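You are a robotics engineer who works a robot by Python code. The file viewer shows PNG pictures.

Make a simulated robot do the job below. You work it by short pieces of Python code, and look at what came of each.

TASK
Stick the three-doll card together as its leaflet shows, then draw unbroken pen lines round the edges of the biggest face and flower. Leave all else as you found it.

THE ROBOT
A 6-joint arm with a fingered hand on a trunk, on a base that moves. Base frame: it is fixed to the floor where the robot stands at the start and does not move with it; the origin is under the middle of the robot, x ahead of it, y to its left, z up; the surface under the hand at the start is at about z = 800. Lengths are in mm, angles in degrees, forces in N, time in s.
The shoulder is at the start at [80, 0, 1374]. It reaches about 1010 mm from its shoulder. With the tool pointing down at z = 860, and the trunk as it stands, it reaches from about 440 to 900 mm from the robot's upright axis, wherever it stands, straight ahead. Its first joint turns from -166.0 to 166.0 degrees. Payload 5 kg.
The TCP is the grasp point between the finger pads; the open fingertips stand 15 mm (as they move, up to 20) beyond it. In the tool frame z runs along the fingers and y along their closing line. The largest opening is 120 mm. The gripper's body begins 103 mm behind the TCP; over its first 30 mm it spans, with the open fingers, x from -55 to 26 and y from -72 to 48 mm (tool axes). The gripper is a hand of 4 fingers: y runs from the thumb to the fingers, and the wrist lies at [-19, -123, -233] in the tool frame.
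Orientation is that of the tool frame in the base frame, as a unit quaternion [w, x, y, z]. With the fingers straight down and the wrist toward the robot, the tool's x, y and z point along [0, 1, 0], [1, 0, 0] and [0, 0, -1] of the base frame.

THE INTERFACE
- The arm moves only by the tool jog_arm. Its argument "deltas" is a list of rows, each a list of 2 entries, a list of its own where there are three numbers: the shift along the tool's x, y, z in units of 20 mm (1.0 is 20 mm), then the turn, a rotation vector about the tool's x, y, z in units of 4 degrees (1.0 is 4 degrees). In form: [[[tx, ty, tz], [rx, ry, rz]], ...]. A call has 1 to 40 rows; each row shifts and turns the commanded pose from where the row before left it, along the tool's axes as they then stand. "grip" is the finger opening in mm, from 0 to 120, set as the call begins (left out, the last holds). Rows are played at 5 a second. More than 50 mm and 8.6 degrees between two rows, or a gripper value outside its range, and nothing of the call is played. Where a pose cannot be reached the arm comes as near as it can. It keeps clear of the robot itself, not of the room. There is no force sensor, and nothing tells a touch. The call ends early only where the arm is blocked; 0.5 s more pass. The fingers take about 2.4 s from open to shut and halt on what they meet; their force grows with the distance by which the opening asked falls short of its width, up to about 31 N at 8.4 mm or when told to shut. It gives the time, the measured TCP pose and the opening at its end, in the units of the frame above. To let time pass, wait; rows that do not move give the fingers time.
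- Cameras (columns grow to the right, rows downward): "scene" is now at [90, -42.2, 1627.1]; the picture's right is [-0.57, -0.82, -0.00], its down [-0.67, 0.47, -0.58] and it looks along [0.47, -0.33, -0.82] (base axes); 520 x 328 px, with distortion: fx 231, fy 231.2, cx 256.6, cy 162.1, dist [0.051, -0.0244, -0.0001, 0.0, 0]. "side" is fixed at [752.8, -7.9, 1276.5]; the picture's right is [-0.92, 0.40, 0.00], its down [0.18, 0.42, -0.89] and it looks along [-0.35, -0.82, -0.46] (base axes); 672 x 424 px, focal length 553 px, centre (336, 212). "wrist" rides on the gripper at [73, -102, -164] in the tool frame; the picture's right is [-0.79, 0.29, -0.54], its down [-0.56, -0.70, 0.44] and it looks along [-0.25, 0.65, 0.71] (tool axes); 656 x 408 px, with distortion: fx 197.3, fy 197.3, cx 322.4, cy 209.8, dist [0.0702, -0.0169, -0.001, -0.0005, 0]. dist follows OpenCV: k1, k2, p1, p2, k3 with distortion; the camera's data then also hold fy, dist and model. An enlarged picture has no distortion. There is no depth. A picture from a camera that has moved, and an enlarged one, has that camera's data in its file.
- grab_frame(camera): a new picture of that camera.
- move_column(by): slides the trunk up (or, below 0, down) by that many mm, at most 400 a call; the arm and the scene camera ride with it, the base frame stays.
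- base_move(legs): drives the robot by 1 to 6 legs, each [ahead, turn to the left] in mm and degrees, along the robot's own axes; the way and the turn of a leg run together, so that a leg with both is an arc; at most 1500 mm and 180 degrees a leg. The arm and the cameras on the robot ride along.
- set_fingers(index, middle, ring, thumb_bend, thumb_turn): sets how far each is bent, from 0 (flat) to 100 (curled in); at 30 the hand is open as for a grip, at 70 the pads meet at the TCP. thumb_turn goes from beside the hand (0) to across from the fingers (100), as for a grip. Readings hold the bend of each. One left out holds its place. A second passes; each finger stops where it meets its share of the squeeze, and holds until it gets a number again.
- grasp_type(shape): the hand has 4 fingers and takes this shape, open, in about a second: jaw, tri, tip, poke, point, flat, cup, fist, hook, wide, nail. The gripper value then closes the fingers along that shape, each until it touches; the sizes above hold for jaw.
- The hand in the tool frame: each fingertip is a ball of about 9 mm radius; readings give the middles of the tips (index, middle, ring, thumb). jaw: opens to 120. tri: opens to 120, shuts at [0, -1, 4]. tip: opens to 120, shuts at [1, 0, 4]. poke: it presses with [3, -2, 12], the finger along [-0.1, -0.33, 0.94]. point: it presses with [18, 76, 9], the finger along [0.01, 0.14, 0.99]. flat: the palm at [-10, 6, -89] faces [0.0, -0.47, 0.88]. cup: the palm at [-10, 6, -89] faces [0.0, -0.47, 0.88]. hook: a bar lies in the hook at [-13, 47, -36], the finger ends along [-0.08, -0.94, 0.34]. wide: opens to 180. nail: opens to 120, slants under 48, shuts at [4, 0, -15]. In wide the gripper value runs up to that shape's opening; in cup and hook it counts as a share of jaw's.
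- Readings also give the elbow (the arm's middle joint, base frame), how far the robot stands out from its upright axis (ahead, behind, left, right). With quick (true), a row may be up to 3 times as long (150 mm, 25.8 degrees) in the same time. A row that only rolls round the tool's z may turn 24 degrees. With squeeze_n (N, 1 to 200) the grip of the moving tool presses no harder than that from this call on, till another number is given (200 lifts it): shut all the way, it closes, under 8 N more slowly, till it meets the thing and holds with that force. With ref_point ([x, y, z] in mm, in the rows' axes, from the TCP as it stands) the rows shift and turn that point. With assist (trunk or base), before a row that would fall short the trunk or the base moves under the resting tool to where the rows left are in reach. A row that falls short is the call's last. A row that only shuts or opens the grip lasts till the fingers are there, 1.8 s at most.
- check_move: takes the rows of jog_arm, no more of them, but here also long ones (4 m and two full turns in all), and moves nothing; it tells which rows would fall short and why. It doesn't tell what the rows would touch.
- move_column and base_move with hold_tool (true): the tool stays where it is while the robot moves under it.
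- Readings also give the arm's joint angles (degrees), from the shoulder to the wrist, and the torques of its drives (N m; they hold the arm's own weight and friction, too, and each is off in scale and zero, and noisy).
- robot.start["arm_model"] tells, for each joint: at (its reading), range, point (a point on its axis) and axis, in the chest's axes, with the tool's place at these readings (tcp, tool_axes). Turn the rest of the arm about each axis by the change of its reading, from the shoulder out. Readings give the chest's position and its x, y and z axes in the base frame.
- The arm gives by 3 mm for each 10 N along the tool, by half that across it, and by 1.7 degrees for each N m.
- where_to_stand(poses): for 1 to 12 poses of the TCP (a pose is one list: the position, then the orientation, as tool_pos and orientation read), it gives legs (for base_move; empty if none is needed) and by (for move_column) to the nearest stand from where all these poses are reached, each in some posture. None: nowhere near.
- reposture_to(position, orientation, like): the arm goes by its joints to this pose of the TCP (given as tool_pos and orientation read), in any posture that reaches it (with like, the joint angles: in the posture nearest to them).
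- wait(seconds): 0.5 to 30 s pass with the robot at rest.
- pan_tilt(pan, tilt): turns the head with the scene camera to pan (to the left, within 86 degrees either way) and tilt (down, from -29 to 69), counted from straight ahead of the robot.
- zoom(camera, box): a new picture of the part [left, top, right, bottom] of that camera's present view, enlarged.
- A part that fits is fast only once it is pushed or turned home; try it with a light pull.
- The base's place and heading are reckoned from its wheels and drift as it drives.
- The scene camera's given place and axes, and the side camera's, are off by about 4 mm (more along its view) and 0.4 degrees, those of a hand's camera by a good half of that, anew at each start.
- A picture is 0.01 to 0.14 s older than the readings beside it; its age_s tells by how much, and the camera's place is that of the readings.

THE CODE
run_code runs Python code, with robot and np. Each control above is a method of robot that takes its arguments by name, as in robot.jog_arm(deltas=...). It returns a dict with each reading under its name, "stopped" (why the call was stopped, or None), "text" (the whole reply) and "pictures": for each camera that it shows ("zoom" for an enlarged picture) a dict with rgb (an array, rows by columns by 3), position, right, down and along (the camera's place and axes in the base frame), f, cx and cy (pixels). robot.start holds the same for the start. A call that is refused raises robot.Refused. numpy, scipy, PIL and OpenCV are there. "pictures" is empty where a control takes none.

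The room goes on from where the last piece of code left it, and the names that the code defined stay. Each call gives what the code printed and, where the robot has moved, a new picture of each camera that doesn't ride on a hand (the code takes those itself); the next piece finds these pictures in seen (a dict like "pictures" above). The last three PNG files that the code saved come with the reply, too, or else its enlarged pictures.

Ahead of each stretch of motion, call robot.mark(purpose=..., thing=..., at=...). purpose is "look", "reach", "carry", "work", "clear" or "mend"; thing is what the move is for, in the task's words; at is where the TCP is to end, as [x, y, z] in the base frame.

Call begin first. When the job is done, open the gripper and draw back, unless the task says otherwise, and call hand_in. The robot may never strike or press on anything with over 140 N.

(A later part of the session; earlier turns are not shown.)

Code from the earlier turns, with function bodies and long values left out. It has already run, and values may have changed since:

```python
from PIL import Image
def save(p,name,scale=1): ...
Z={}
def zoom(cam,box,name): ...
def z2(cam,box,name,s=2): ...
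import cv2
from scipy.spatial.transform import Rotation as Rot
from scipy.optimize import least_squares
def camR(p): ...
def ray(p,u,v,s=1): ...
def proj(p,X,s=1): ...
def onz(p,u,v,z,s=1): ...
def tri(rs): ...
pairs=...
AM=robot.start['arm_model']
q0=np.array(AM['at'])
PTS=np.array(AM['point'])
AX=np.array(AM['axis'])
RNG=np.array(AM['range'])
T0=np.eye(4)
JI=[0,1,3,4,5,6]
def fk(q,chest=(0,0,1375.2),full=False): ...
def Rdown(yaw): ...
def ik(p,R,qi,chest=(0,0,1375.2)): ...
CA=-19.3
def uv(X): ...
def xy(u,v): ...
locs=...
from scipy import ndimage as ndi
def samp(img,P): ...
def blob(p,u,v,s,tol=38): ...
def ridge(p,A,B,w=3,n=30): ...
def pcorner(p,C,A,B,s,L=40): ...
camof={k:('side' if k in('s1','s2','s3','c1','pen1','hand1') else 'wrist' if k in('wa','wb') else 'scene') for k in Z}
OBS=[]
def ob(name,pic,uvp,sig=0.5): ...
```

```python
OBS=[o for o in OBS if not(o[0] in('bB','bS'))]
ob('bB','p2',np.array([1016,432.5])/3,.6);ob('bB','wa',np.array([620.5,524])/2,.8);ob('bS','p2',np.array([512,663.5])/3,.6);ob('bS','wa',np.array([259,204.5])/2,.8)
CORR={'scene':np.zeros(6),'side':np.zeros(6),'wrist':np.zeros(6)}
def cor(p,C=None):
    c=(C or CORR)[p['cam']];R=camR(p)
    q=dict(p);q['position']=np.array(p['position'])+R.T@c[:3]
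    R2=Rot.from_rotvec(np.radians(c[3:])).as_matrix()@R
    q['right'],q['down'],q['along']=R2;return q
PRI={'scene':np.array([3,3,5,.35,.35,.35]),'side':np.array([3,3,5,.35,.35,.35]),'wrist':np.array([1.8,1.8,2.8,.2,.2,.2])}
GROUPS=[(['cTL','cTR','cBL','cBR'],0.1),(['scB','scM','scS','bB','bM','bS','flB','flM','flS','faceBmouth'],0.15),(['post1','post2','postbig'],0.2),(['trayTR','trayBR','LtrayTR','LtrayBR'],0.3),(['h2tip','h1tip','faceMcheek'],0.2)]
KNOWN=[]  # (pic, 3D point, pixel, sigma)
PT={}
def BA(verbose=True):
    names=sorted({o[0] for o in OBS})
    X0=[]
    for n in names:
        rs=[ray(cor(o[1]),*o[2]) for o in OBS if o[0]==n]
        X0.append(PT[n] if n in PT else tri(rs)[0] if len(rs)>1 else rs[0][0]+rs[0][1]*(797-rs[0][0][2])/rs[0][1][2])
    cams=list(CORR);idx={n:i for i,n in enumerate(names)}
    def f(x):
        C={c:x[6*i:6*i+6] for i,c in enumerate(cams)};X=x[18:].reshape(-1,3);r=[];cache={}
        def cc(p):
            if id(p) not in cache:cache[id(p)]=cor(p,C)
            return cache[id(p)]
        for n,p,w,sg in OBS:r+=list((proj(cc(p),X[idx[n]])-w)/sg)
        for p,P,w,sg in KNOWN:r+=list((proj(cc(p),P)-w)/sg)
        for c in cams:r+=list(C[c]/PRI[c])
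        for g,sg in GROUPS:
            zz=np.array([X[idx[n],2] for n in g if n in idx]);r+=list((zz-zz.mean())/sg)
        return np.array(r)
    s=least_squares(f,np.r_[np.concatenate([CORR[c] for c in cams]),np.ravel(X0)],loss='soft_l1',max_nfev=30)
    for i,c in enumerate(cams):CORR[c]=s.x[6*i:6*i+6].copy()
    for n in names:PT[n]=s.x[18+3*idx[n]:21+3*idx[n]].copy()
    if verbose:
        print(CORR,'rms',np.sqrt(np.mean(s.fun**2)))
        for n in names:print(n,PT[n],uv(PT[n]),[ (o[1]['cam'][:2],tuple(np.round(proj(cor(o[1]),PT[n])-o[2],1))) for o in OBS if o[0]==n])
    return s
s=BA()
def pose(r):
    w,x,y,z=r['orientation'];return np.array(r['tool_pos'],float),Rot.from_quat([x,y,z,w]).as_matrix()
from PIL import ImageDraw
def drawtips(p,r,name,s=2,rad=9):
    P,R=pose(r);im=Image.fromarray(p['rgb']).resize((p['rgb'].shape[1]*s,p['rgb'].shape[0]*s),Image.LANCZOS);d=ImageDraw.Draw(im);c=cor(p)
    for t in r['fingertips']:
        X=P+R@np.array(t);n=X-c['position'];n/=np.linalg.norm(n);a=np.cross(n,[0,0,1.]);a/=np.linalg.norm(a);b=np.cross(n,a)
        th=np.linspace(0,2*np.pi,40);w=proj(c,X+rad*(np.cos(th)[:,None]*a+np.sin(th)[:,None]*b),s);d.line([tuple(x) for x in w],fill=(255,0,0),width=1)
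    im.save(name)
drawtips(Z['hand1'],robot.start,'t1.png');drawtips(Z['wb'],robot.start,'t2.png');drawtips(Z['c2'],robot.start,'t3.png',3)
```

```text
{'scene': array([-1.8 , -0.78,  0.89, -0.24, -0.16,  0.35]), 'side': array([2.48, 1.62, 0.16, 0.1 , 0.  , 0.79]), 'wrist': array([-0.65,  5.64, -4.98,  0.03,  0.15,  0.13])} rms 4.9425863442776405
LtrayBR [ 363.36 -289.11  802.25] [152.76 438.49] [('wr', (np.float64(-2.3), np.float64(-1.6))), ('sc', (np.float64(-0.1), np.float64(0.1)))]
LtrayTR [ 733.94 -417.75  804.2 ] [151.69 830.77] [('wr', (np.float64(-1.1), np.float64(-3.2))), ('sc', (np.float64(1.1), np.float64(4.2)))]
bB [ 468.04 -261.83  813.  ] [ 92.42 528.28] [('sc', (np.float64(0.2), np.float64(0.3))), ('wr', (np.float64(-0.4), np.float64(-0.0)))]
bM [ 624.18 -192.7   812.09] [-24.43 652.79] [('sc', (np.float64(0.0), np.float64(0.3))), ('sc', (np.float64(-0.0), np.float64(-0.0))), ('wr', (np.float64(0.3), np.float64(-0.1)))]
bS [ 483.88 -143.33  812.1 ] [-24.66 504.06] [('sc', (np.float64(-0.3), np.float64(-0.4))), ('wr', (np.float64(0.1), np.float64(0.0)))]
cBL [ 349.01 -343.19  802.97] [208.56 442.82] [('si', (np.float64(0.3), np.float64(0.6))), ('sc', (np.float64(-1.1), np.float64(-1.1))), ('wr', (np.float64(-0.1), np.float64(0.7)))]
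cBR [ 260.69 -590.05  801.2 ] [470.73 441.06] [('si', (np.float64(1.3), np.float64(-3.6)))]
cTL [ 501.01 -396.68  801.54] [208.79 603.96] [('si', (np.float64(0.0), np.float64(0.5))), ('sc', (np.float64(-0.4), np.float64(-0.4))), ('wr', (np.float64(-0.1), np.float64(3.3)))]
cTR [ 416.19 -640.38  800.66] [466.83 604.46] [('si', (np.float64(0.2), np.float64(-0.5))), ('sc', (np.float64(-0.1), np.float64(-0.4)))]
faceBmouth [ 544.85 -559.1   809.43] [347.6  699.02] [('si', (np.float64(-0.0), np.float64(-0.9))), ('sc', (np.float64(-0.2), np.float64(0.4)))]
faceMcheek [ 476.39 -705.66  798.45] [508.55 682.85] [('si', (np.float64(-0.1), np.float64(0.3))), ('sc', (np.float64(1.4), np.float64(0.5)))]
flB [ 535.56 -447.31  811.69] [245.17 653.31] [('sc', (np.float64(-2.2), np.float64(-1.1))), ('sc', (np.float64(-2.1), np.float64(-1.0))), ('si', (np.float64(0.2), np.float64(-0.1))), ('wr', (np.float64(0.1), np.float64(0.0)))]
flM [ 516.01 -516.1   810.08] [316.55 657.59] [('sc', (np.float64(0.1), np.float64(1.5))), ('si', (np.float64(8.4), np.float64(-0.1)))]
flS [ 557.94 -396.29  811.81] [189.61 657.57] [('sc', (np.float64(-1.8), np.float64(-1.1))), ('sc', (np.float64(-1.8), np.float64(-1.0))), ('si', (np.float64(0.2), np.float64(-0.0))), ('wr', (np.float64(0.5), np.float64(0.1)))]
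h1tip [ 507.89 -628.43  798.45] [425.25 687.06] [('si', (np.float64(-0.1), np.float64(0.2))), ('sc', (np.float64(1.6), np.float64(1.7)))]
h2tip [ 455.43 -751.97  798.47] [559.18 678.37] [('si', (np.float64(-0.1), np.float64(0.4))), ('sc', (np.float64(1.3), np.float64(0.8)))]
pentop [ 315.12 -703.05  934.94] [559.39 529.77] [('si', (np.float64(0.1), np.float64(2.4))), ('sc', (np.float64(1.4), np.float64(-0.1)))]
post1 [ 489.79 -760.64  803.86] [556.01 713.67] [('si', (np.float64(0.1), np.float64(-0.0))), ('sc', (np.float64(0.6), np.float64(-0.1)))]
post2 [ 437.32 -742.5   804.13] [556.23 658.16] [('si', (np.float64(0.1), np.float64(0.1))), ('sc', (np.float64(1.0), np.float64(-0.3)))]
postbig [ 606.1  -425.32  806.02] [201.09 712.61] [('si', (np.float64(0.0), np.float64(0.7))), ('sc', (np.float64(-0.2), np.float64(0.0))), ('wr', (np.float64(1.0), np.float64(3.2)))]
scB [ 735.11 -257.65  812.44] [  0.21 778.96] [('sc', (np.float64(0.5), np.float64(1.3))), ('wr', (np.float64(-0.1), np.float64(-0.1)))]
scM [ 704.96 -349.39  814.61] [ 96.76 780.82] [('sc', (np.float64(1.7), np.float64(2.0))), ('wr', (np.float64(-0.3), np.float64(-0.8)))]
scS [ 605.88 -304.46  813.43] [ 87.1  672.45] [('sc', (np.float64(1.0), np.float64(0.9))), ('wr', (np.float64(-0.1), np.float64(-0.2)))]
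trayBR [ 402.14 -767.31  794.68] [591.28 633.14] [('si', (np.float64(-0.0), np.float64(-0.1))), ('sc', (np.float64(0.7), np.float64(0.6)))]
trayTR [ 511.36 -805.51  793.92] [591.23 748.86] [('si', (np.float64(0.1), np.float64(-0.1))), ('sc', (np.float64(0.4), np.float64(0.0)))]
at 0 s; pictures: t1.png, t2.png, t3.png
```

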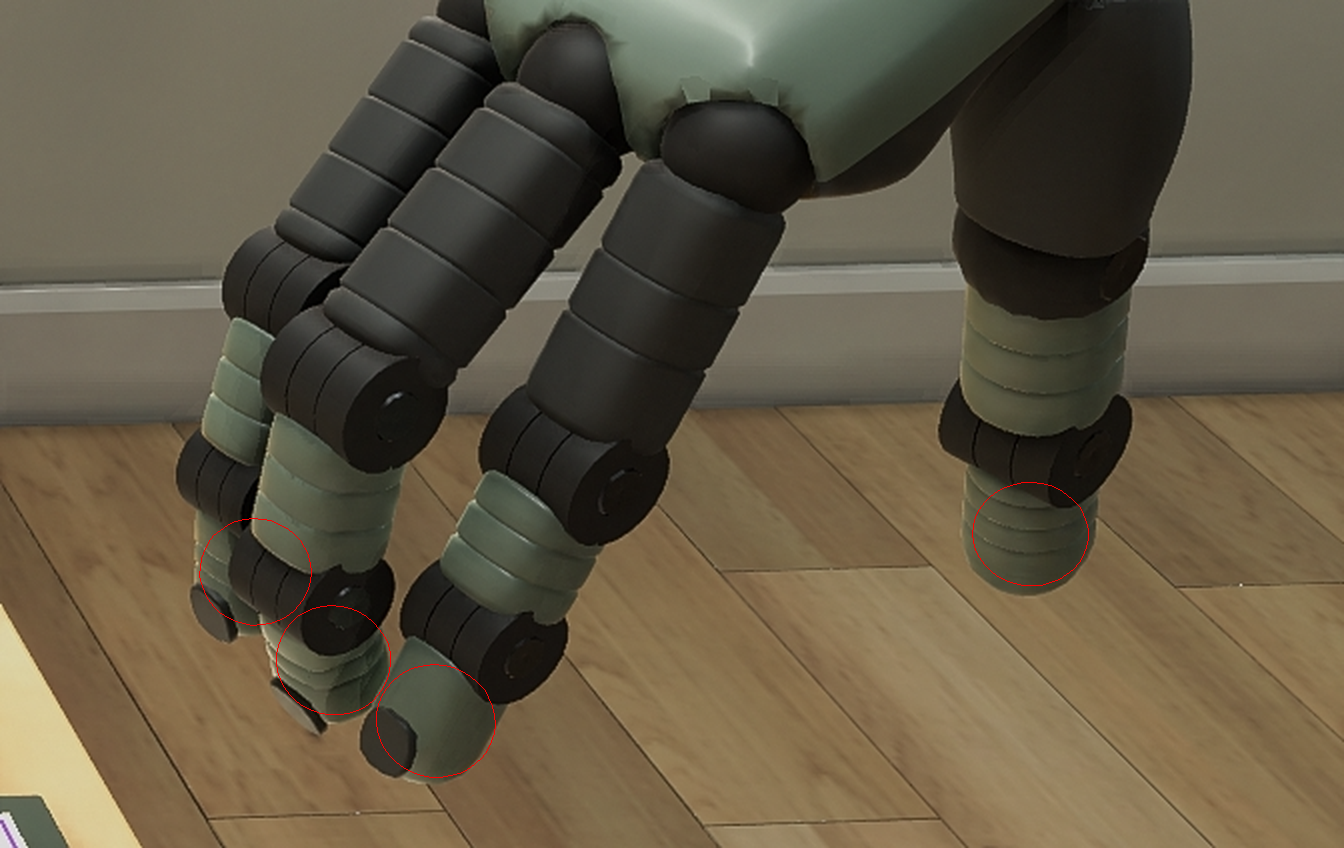

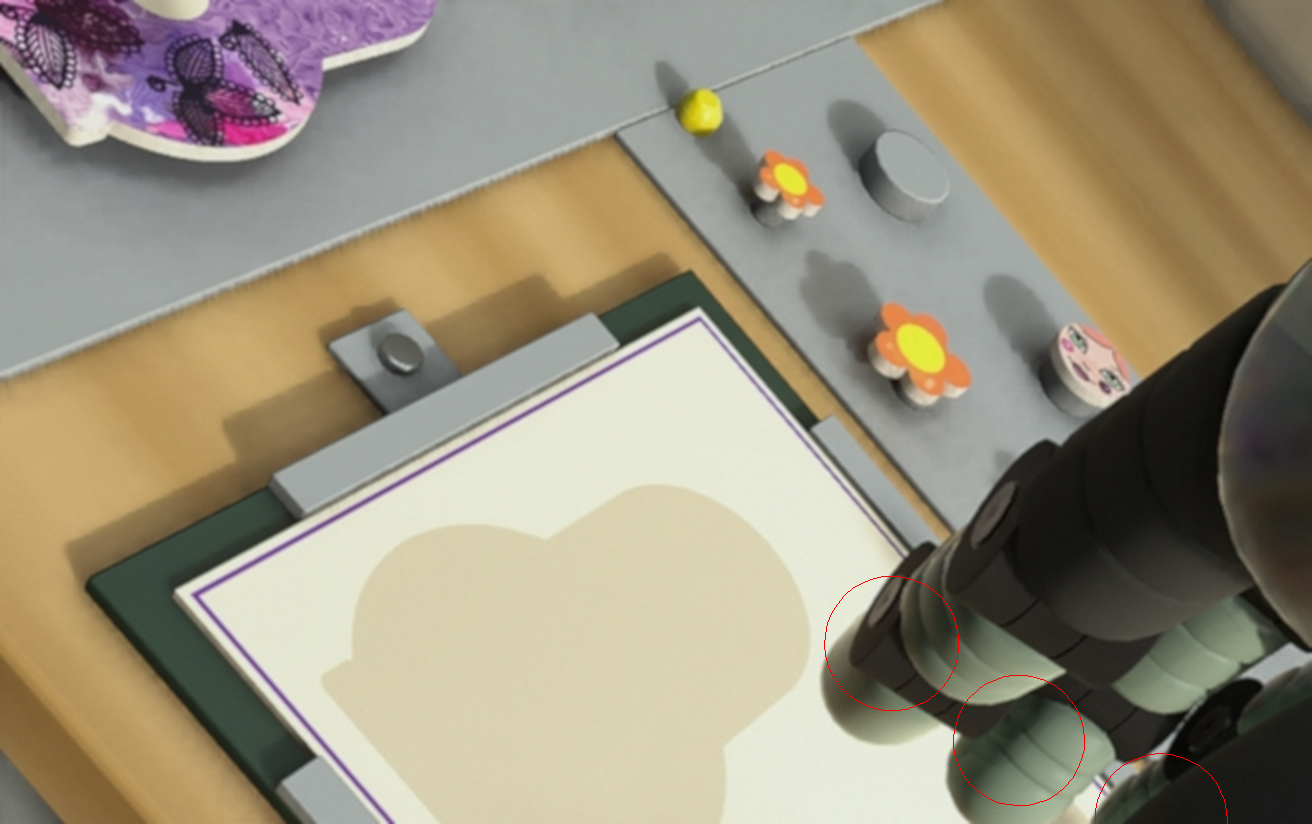

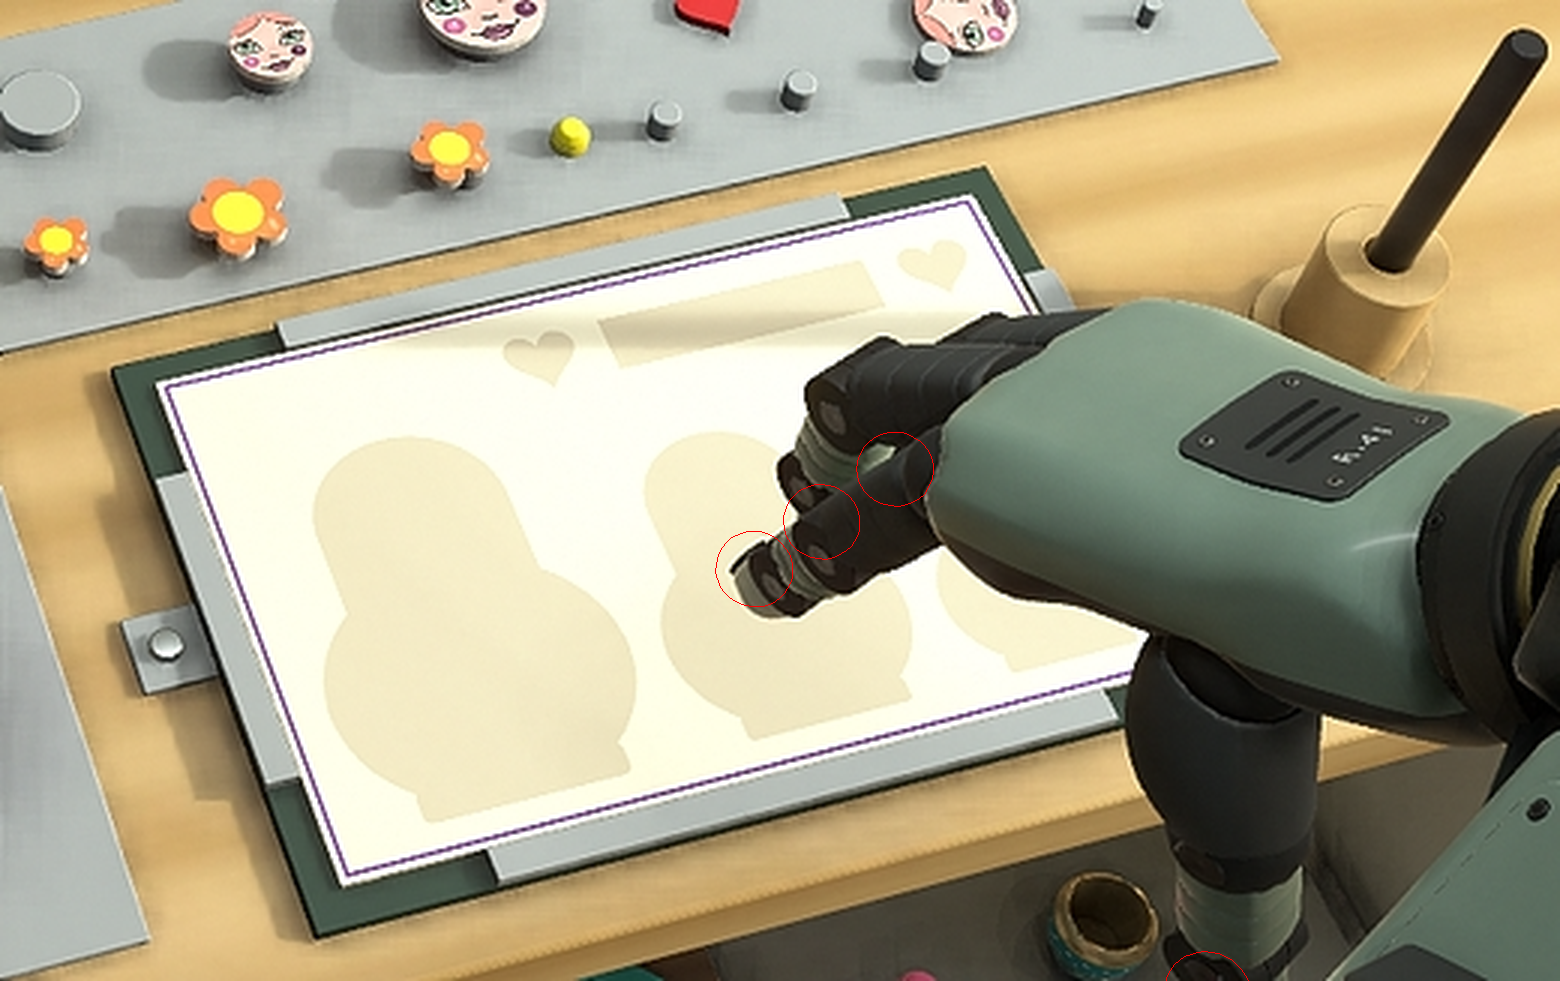

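```python
def tipX(r,i):
    P,R=pose(r);return P+R@np.array(r['fingertips'][i])
KNOWN[:]=[(Z['hand1'],tipX(robot.start,3),np.array([1030,530])/2,2.5),(Z['hand1'],tipX(robot.start,0),np.array([437,723])/2,2.5),(Z['wb'],tipX(robot.start,0),np.array([887,679])/2,2.5),(Z['wb'],tipX(robot.start,1),np.array([1013,772])/2,3)]
def BA(verbose=True,show=None):
    names=sorted({o[0] for o in OBS})
    X0=[]
    for n in names:
        rs=[ray(cor(o[1]),*o[2]) for o in OBS if o[0]==n]
        X0.append(PT[n] if n in PT else tri(rs)[0] if len(rs)>1 else rs[0][0]+rs[0][1]*(797-rs[0][0][2])/rs[0][1][2])
    cams=list(CORR);idx={n:i for i,n in enumerate(names)};nc=6*len(cams)
    pics={}
    for n,p,w,sg in OBS:pics.setdefault(id(p),[p,[],[],[]]);e=pics[id(p)];e[1].append(idx[n]);e[2].append(w);e[3].append(sg)
    def f(x):
        C={c:x[6*i:6*i+6] for i,c in enumerate(cams)};X=x[nc:].reshape(-1,3);r=[]
        for p,ii,w,sg in pics.values():r.append(((proj(cor(p,C),X[ii])-np.array(w))/np.array(sg)[:,None]).ravel())
        for p,P,w,sg in KNOWN:r.append((proj(cor(p,C),P)-w)/sg)
        for c in cams:r.append(C[c]/PRI[c])
        for g,sg in GROUPS:
            zz=np.array([X[idx[n],2] for n in g if n in idx]);r.append((zz-zz.mean())/sg)
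        return np.concatenate(r)
    s=least_squares(f,np.r_[np.concatenate([CORR[c] for c in cams]),np.ravel(X0)],method='lm')
    for i,c in enumerate(cams):CORR[c]=s.x[6*i:6*i+6].copy()
    for n in names:PT[n]=s.x[nc+3*idx[n]:nc+3+3*idx[n]].copy()
    if verbose:
        print(CORR,'rms',np.sqrt(np.mean(s.fun**2)))
        cov=np.linalg.inv(s.jac.T@s.jac);sd=np.sqrt(np.diag(cov))
        for n in (show or names):print(n,PT[n],uv(PT[n]),'sd',sd[nc+3*idx[n]:nc+3+3*idx[n]],' '.join('%s(%.1f,%.1f)'%(o[1]['cam'][:2],*(proj(cor(o[1]),PT[n])-o[2])) for o in OBS if o[0]==n))
        print('known',[ (proj(cor(p),P)-w).round(1) for p,P,w,sg in KNOWN])
    return s
s=BA()
```

```text
{'scene': array([-3.05, -2.06,  5.62, -0.41, -0.03,  0.25]), 'side': array([ 0.72,  1.7 , -0.12, -0.03, -0.12,  0.47]), 'wrist': array([-0.54,  1.36, -3.27, -0.07, -0.01, -0.11])} rms 0.3655337032186932
LtrayBR [ 369.85 -288.85  802.47] [150.37 444.54] sd [0.82 0.8  1.05] wr(0.5,0.7) sc(-0.2,0.1)
LtrayTR [ 746.26 -420.56  802.4 ] [150.27 843.32] sd [2.24 1.28 1.05] wr(0.2,-0.3) sc(0.1,0.1)
bB [ 473.34 -261.11  815.71] [ 89.98 533.04] sd [1.02 0.94 0.88] sc(-0.1,0.2) wr(0.3,-0.0)
bM [ 628.4  -192.46  815.7 ] [-26.05 656.7 ] sd [1.56 1.34 0.88] sc(0.0,0.1) sc(-0.0,-0.1) wr(0.0,-0.0)
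bS [ 488.28 -143.22  815.72] [-26.21 508.17] sd [1.15 1.34 0.88] sc(-0.1,0.0) wr(0.0,0.1)
cBL [ 353.2  -341.65  806.58] [205.71 446.28] sd [0.62 0.55 0.86] si(-0.0,-0.2) sc(-0.1,0.0) wr(-0.1,-0.0)
cBR [ 268.93 -581.5   806.61] [459.94 446.01] sd [0.79 1.01 0.87] si(0.0,-0.0)
cTL [ 504.44 -394.48  806.65] [205.59 606.47] sd [1.06 0.69 0.87] si(-0.0,0.1) sc(0.0,-0.1) wr(-0.1,0.1)
cTR [ 419.86 -634.79  806.61] [460.35 606.07] sd [1.   1.18 0.87] si(0.0,-0.0) sc(-0.0,-0.1)
faceBmouth [ 547.58 -554.52  815.71] [342.37 700.09] sd [1.33 1.03 0.88] si(-0.1,-0.1) sc(-0.2,0.5)
faceMcheek [ 479.95 -697.37  806.79] [499.55 683.46] sd [1.28 1.53 0.97] si(0.0,-0.1) sc(-0.1,-0.1)
flB [ 537.97 -445.79  815.7 ] [242.93 655.08] sd [1.2  0.75 0.86] sc(-0.0,0.0) sc(-0.0,0.1) si(-0.0,-0.0) wr(-0.0,-0.0)
flM [ 520.56 -513.22  815.69] [312.32 660.93] sd [1.18 0.86 0.87] sc(-0.1,0.1) si(-0.0,-0.0)
flS [ 560.48 -395.09  815.78] [187.64 659.56] sd [1.26 0.79 0.87] sc(0.1,-0.1) sc(0.0,-0.0) si(0.0,0.1) wr(0.1,0.1)
h1tip [ 511.5  -621.06  806.81] [417.1  688.03] sd [1.28 1.26 0.97] si(-0.2,-0.2) sc(-0.3,1.0)
h2tip [ 459.01 -743.16  806.82] [549.68 678.84] sd [1.29 1.71 0.97] si(-0.1,0.0) sc(0.0,0.2)
pentop [ 319.66 -694.98  941.12] [550.27 531.39] sd [0.91 1.42 0.69] si(0.2,0.3) sc(0.2,-0.6)
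post1 [ 492.69 -752.39  811.79] [547.26 713.68] sd [1.4  1.76 0.95] si(0.1,0.1) sc(0.1,-0.4)
post2 [ 440.93 -734.32  811.8 ] [547.32 658.85] sd [1.23 1.65 0.94] si(0.1,0.2) sc(0.2,-0.6)
postbig [ 608.6 -422.9  811.8] [197.98 714.18] sd [1.46 0.92 0.93] si(0.0,0.1) sc(0.3,0.1) wr(0.8,-0.4)
scB [ 740.53 -257.49  815.71] [ -1.73 784.01] sd [2.03 1.36 0.88] sc(0.0,-0.0) wr(-0.0,-0.0)
scM [ 713.22 -349.37  815.71] [ 94.   788.61] sd [1.92 1.14 0.88] sc(0.1,-0.1) wr(-0.1,-0.0)
scS [ 611.9  -303.79  815.69] [ 84.47 677.92] sd [1.48 1.02 0.88] sc(0.1,0.0) wr(0.0,-0.1)
trayBR [ 406.08 -758.76  802.46] [581.9  634.04] sd [1.19 1.79 1.02] si(-0.1,-0.0) sc(-0.0,0.4)
trayTR [ 513.91 -796.55  802.37] [581.92 748.3 ] sd [1.54 2.02 1.03] si(0.1,-0.0) sc(-0.1,-0.4)
known [array([-0.2,  0.9]), array([ 0.5, -0.6]), array([-0.6, -0.6]), array([0.6, 1. ])]
at 0 s; pictures: none, as the robot has not moved
```

```python
def W3(u,v,z):
    u=np.asarray(u,float);v=np.asarray(v,float);p=xy(u,v);return np.stack([p[0],p[1],np.zeros_like(u)+z],-1)
def rect(p,z,u0,u1,v0,v1,k=4,raw=False):
    U,V=np.meshgrid(u0+(np.arange(int(round((u1-u0)*k)))+.5)/k,v1-(np.arange(int(round((v1-v0)*k)))+.5)/k)
    w=proj(p if raw else cor(p),W3(U,V,z)).astype(np.float32)
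    return cv2.remap(p['rgb'],w[...,0]-.5,w[...,1]-.5,cv2.INTER_CUBIC,borderMode=cv2.BORDER_CONSTANT)
def grid(img,u0,u1,v0,v1,k,step=10,lab=20,polys=()):
    im=Image.fromarray(img).convert('RGB');d=ImageDraw.Draw(im,'RGBA')
    for u in np.arange(np.ceil(u0/step)*step,u1,step):
        d.line([((u-u0)*k,0),((u-u0)*k,im.height)],fill=(0,0,255,45))
        if u%lab==0:d.text(((u-u0)*k+2,2),'%d'%u,fill=(0,0,160,255))
    for v in np.arange(np.ceil(v0/step)*step,v1,step):
        d.line([(0,(v1-v)*k),(im.width,(v1-v)*k)],fill=(0,0,255,45))
        if v%lab==0:d.text((2,(v1-v)*k+2),'%d'%v,fill=(0,0,160,255))
    for P in polys:
        d.line([((a-u0)*k,(v1-b)*k) for a,b in P],fill=(255,0,0,255),width=1)
    return im
def zm(cam,box,name=None):
    r=robot.zoom(camera=cam,box=[float(b) for b in box]);p=r['pictures']['zoom'];p['cam']=cam
    if name:Z[name]=p
    return p
zm('side',[365,345,545,424],'cardB');zm('side',[355,262,530,372],'cardT')
B=(195,470,435,615)
grid(rect(Z['c1'],806.6,*B,5),*B,5).save('a.png')
B=(-80,160,455,830)
a=rect(Z['p1'],815.7,*B,4);b=rect(Z['p2'],815.7,*B,4);m=(b.sum(2)>0)&(np.arange(a.shape[0])[:,None]>(830-610)*4);a[m]=b[m]
grid(a,*B,4).save('b.png')
B=(140,590,625,760)
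grid(rect(Z['p3'],815.7,*B,3.5),*B,3.5).save('c.png')
```

```text
at 0 s; pictures: a.png, b.png, c.png
```

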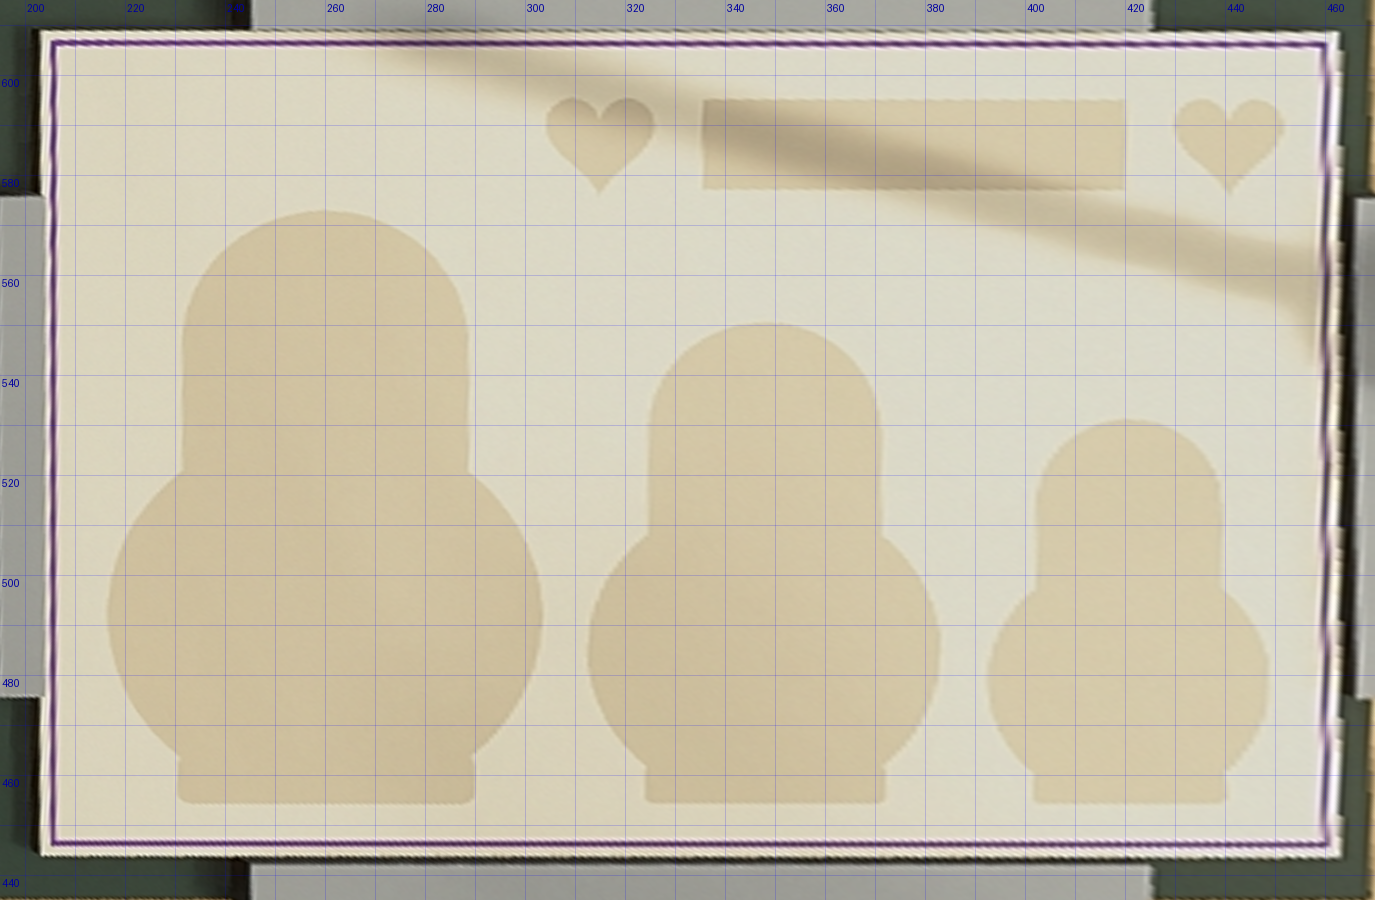

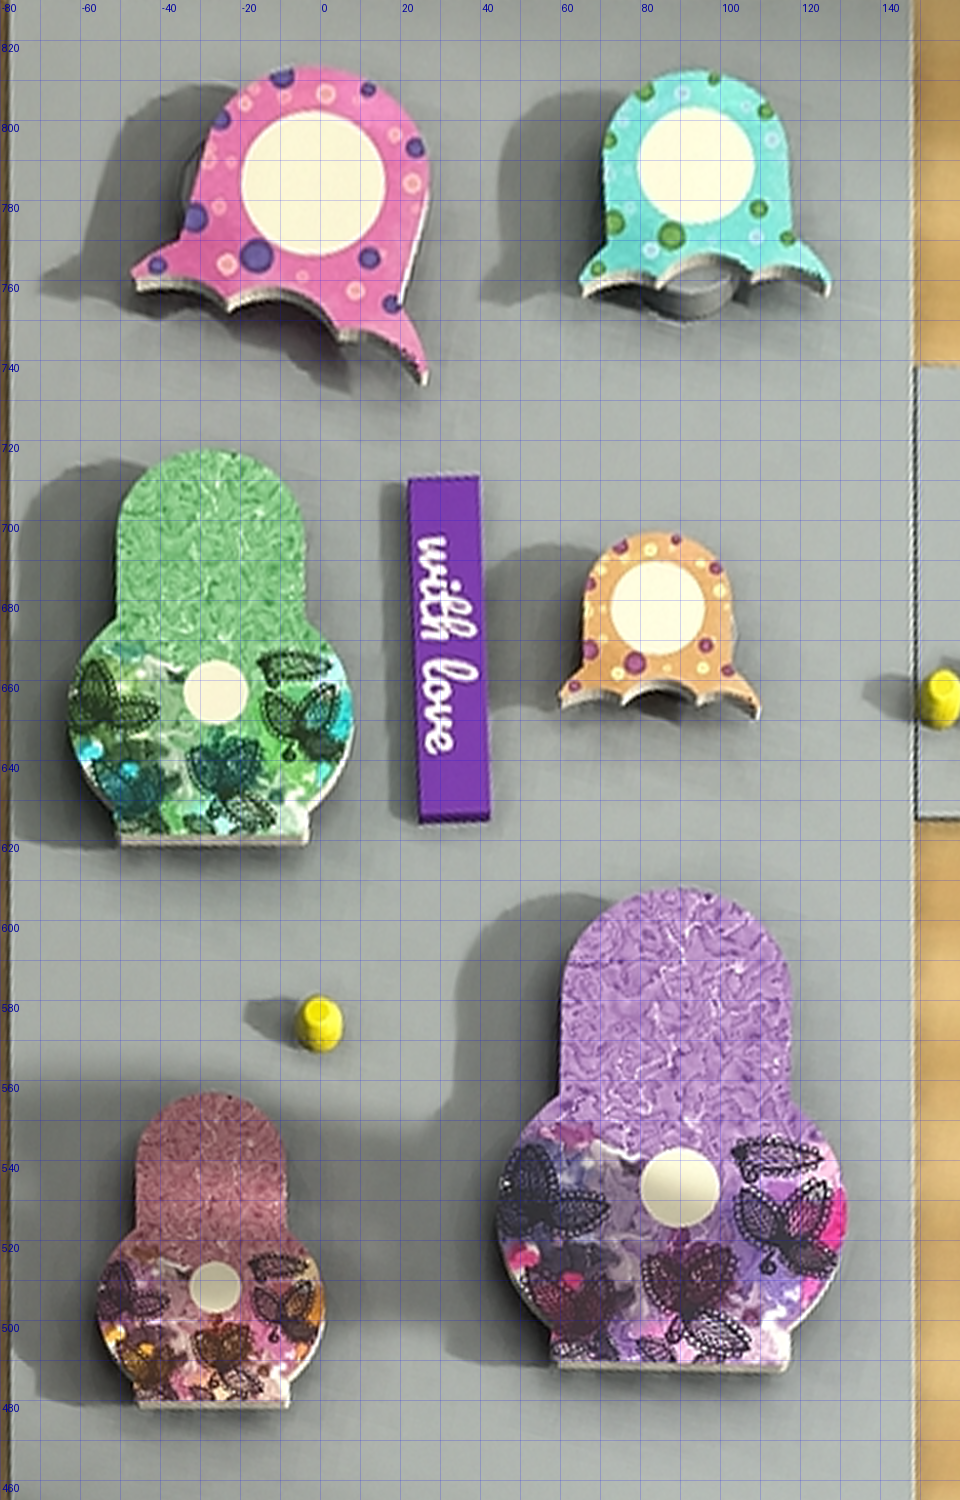

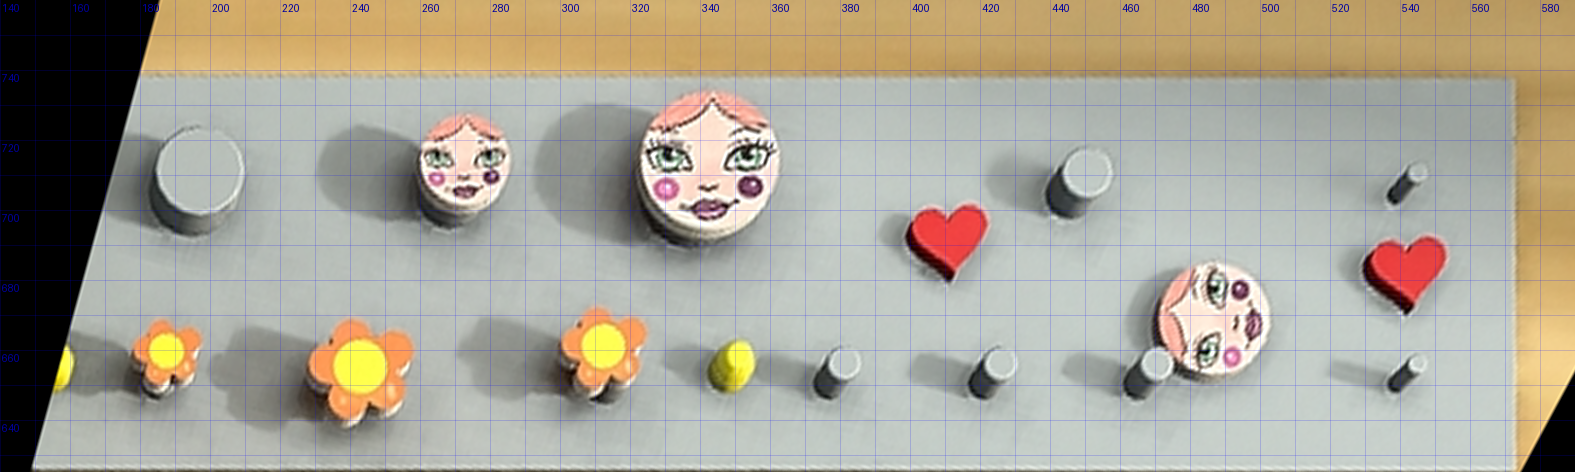

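```python
ps=[zm('scene',[447+dx,104+dy,477+dx,123+dy]) for dx,dy in((0,0),(0.3,0.2),(0.6,-0.3),(-0.3,0.4))]
def warp_panel(p,corn,k=5):
    dirs=[ray(Z['l2'],u,v,3) for u,v in corn];w=np.array([proj(p,o+d*1000) for o,d in dirs],np.float32)-.5
    dst=np.array([[205.6,606.3],[460.2,606.3],[460.2,446.1],[205.6,446.1]]);dst=np.c_[(dst[:,0]-195)*k,(615-dst[:,1])*k].astype(np.float32)
    return cv2.warpPerspective(p['rgb'],cv2.getPerspectiveTransform(w,dst),(275*k,180*k),flags=cv2.INTER_CUBIC)
corn=[(988,341),(1286,242),(1232,485),(941,585)]
ps=[zm('scene',[450+dx,103+dy,486+dx,127+dy]) for dx,dy in((0,0),(0.3,0.2),(0.6,-0.3),(-0.3,0.4))]
a=np.mean([warp_panel(p,corn).astype(float) for p in ps],0);a=np.clip(a*1.5,0,255).astype(np.uint8)
grid(a,195,470,435,615,5).save('a.png')
corn=[(618,436),(926,391),(852,617),(547,666)]
ps=[zm('scene',[428+dx,110+dy,464+dx,133+dy]) for dx,dy in((0,0),(0.3,0.2),(0.6,-0.3),(-0.3,0.4))]
a=np.mean([warp_panel(p,corn).astype(float) for p in ps],0);a=np.clip(a*1.3,0,255).astype(np.uint8)
grid(a,195,470,435,615,5).save('b.png')
save(zm('scene',[440,85,468,103]),'c.png',2)
```

```text
at 0 s; pictures: a.png, b.png, c.png
```

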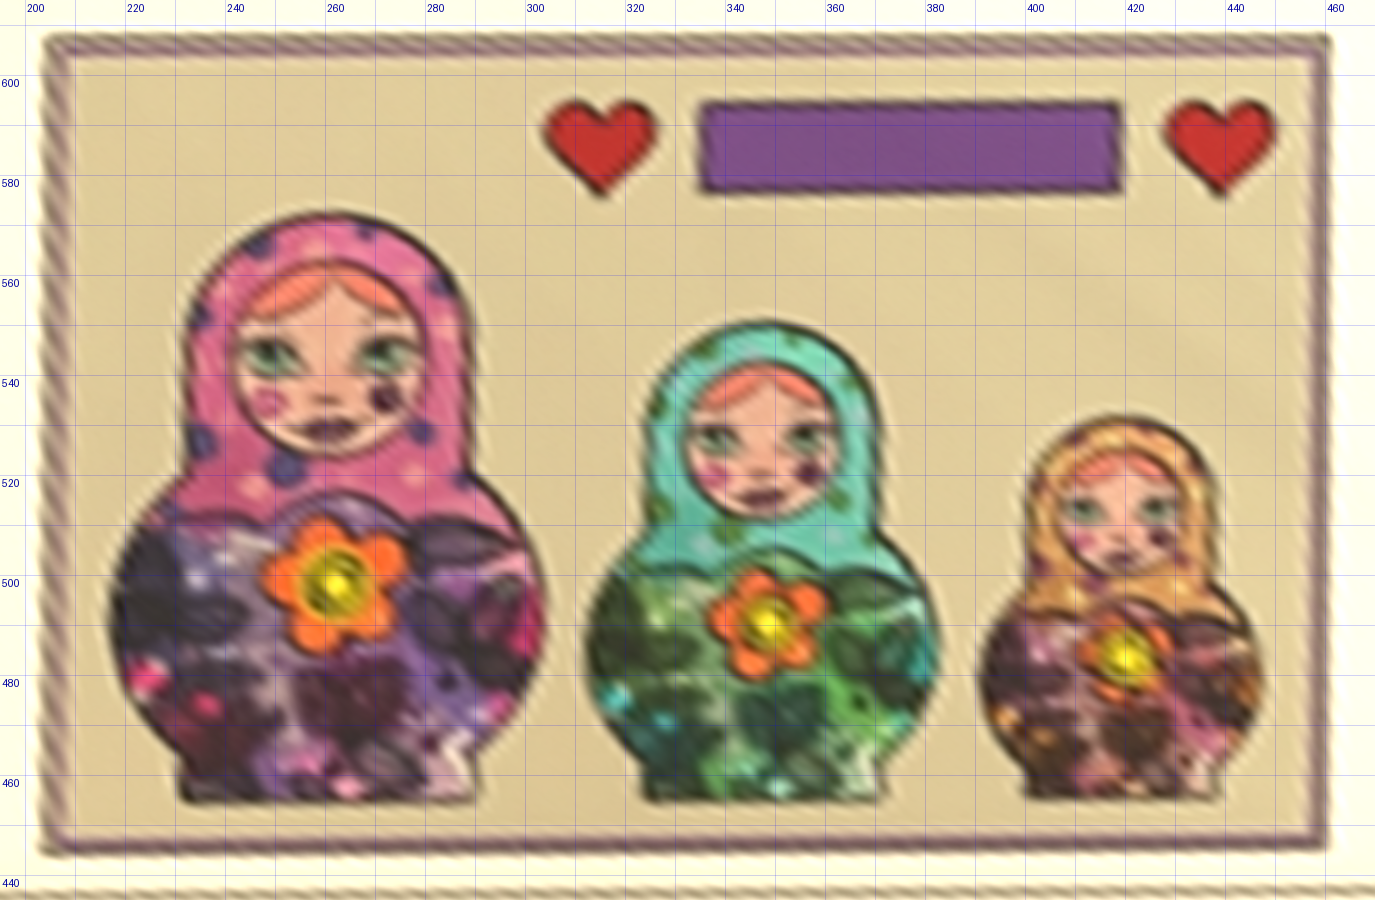

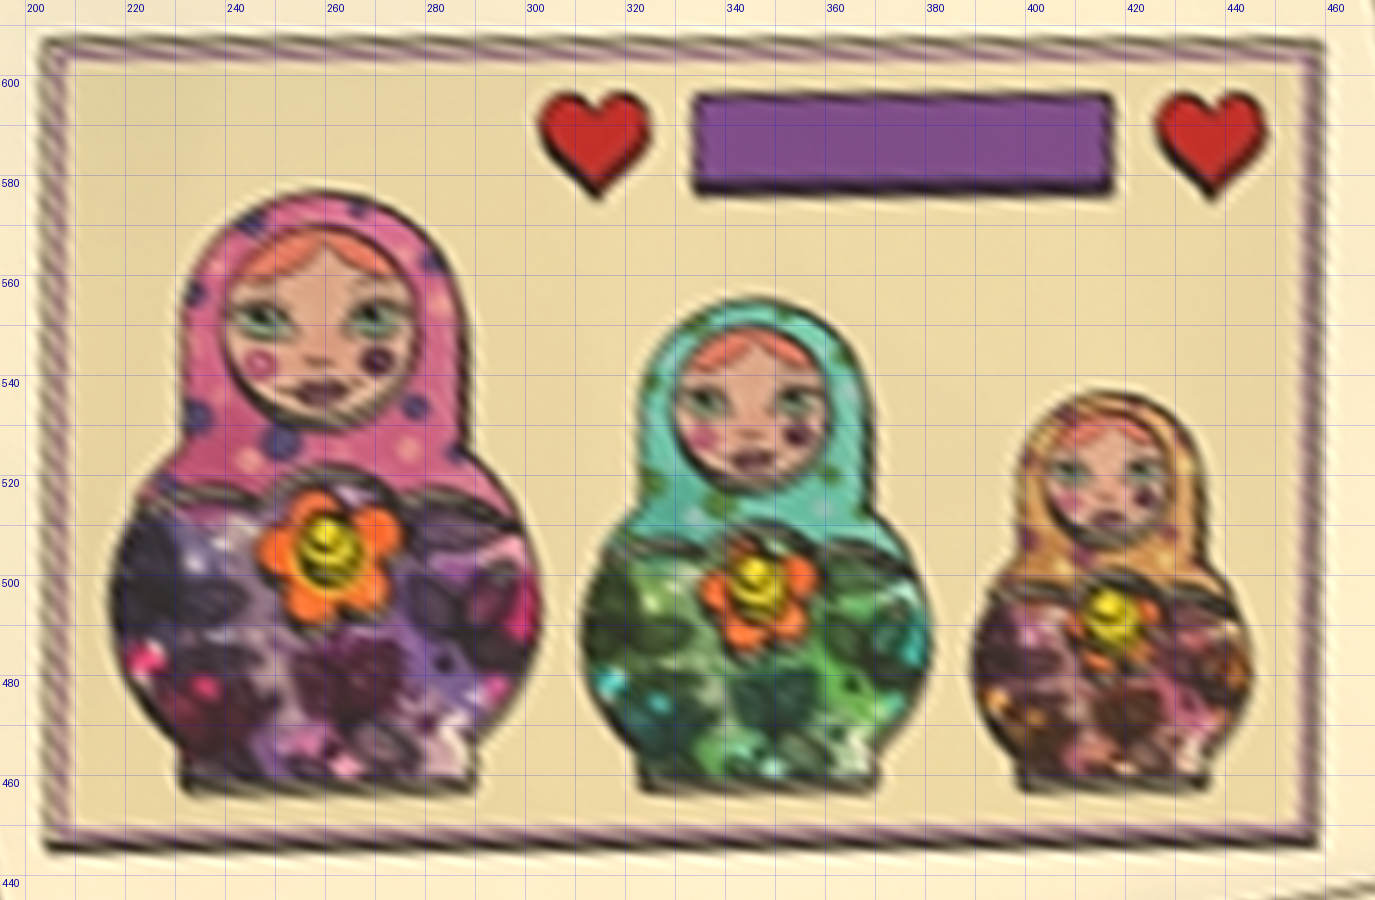

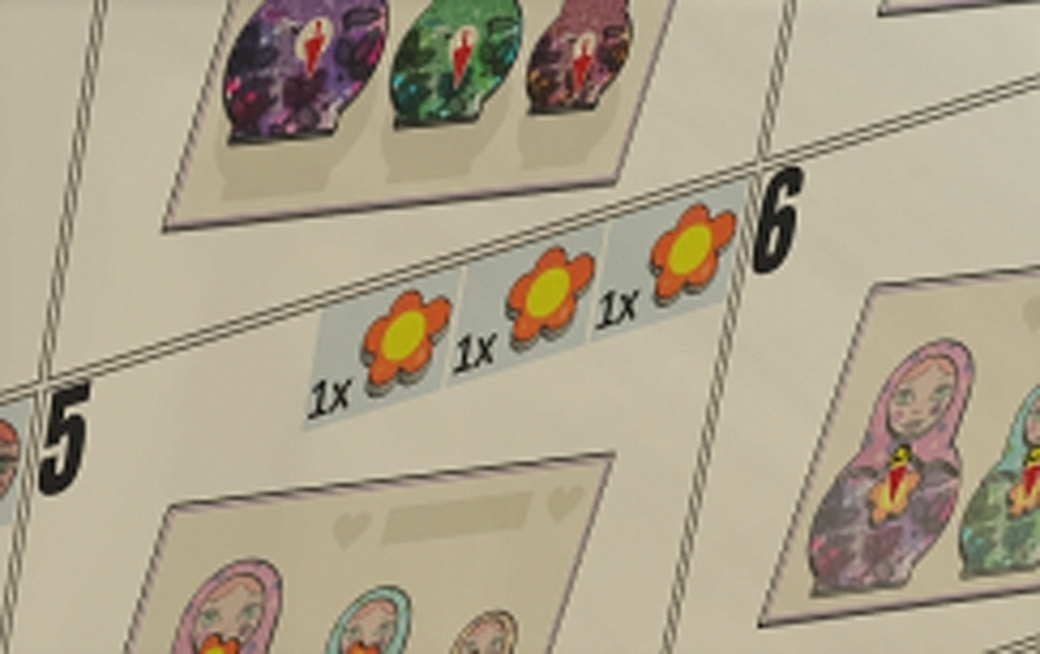

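```python
robot.mark(purpose='reach',thing='big doll body',at=[float(a) for a in W3(88,566,812)])
LAST=robot.grasp_type(shape='nail');print(LAST['text'])
```

```text
time: 0.9
tool_pos: [246.7, -434.7, 934.5]
orientation: [0.0, 0.707, 0.707, 0.0]
finger_gap: 116.0
shape: nail
bend: [32.0, 90.0, 94.0, 30.0, 97.0]
fingertips: [[-0.1, 63.9, 4.7], [-11.9, -4.1, -50.3], [-32.8, -8.3, -62.7], [-0.1, -70.3, 1.7]]
joint angles: [84.4, 17.5, 0.0, 108.7, 41.4, -115.1, -62.5]
joint torques: [0.36, 21.89, 0.15, 8.82, 1.6, 0.37, -0.04]
elbow: [96.9, -160.9, 999.4]
trunk travel left (down, up): [-653.0, 187.0]
robot x, y, heading: [3.8, 2.3, 0.2]
stands out: [324.0, 296.0, 338.0, 510.0]
chest position: [-0.2, 0.1, 1375.2]
chest axes: [[1.0, 0.0, 0.0], [0.0, 1.0, 0.0001], [0.0, -0.0001, 1.0]]
head pan, tilt: [-35.0, 54.7]
at 1 s; pictures: scene, side
```

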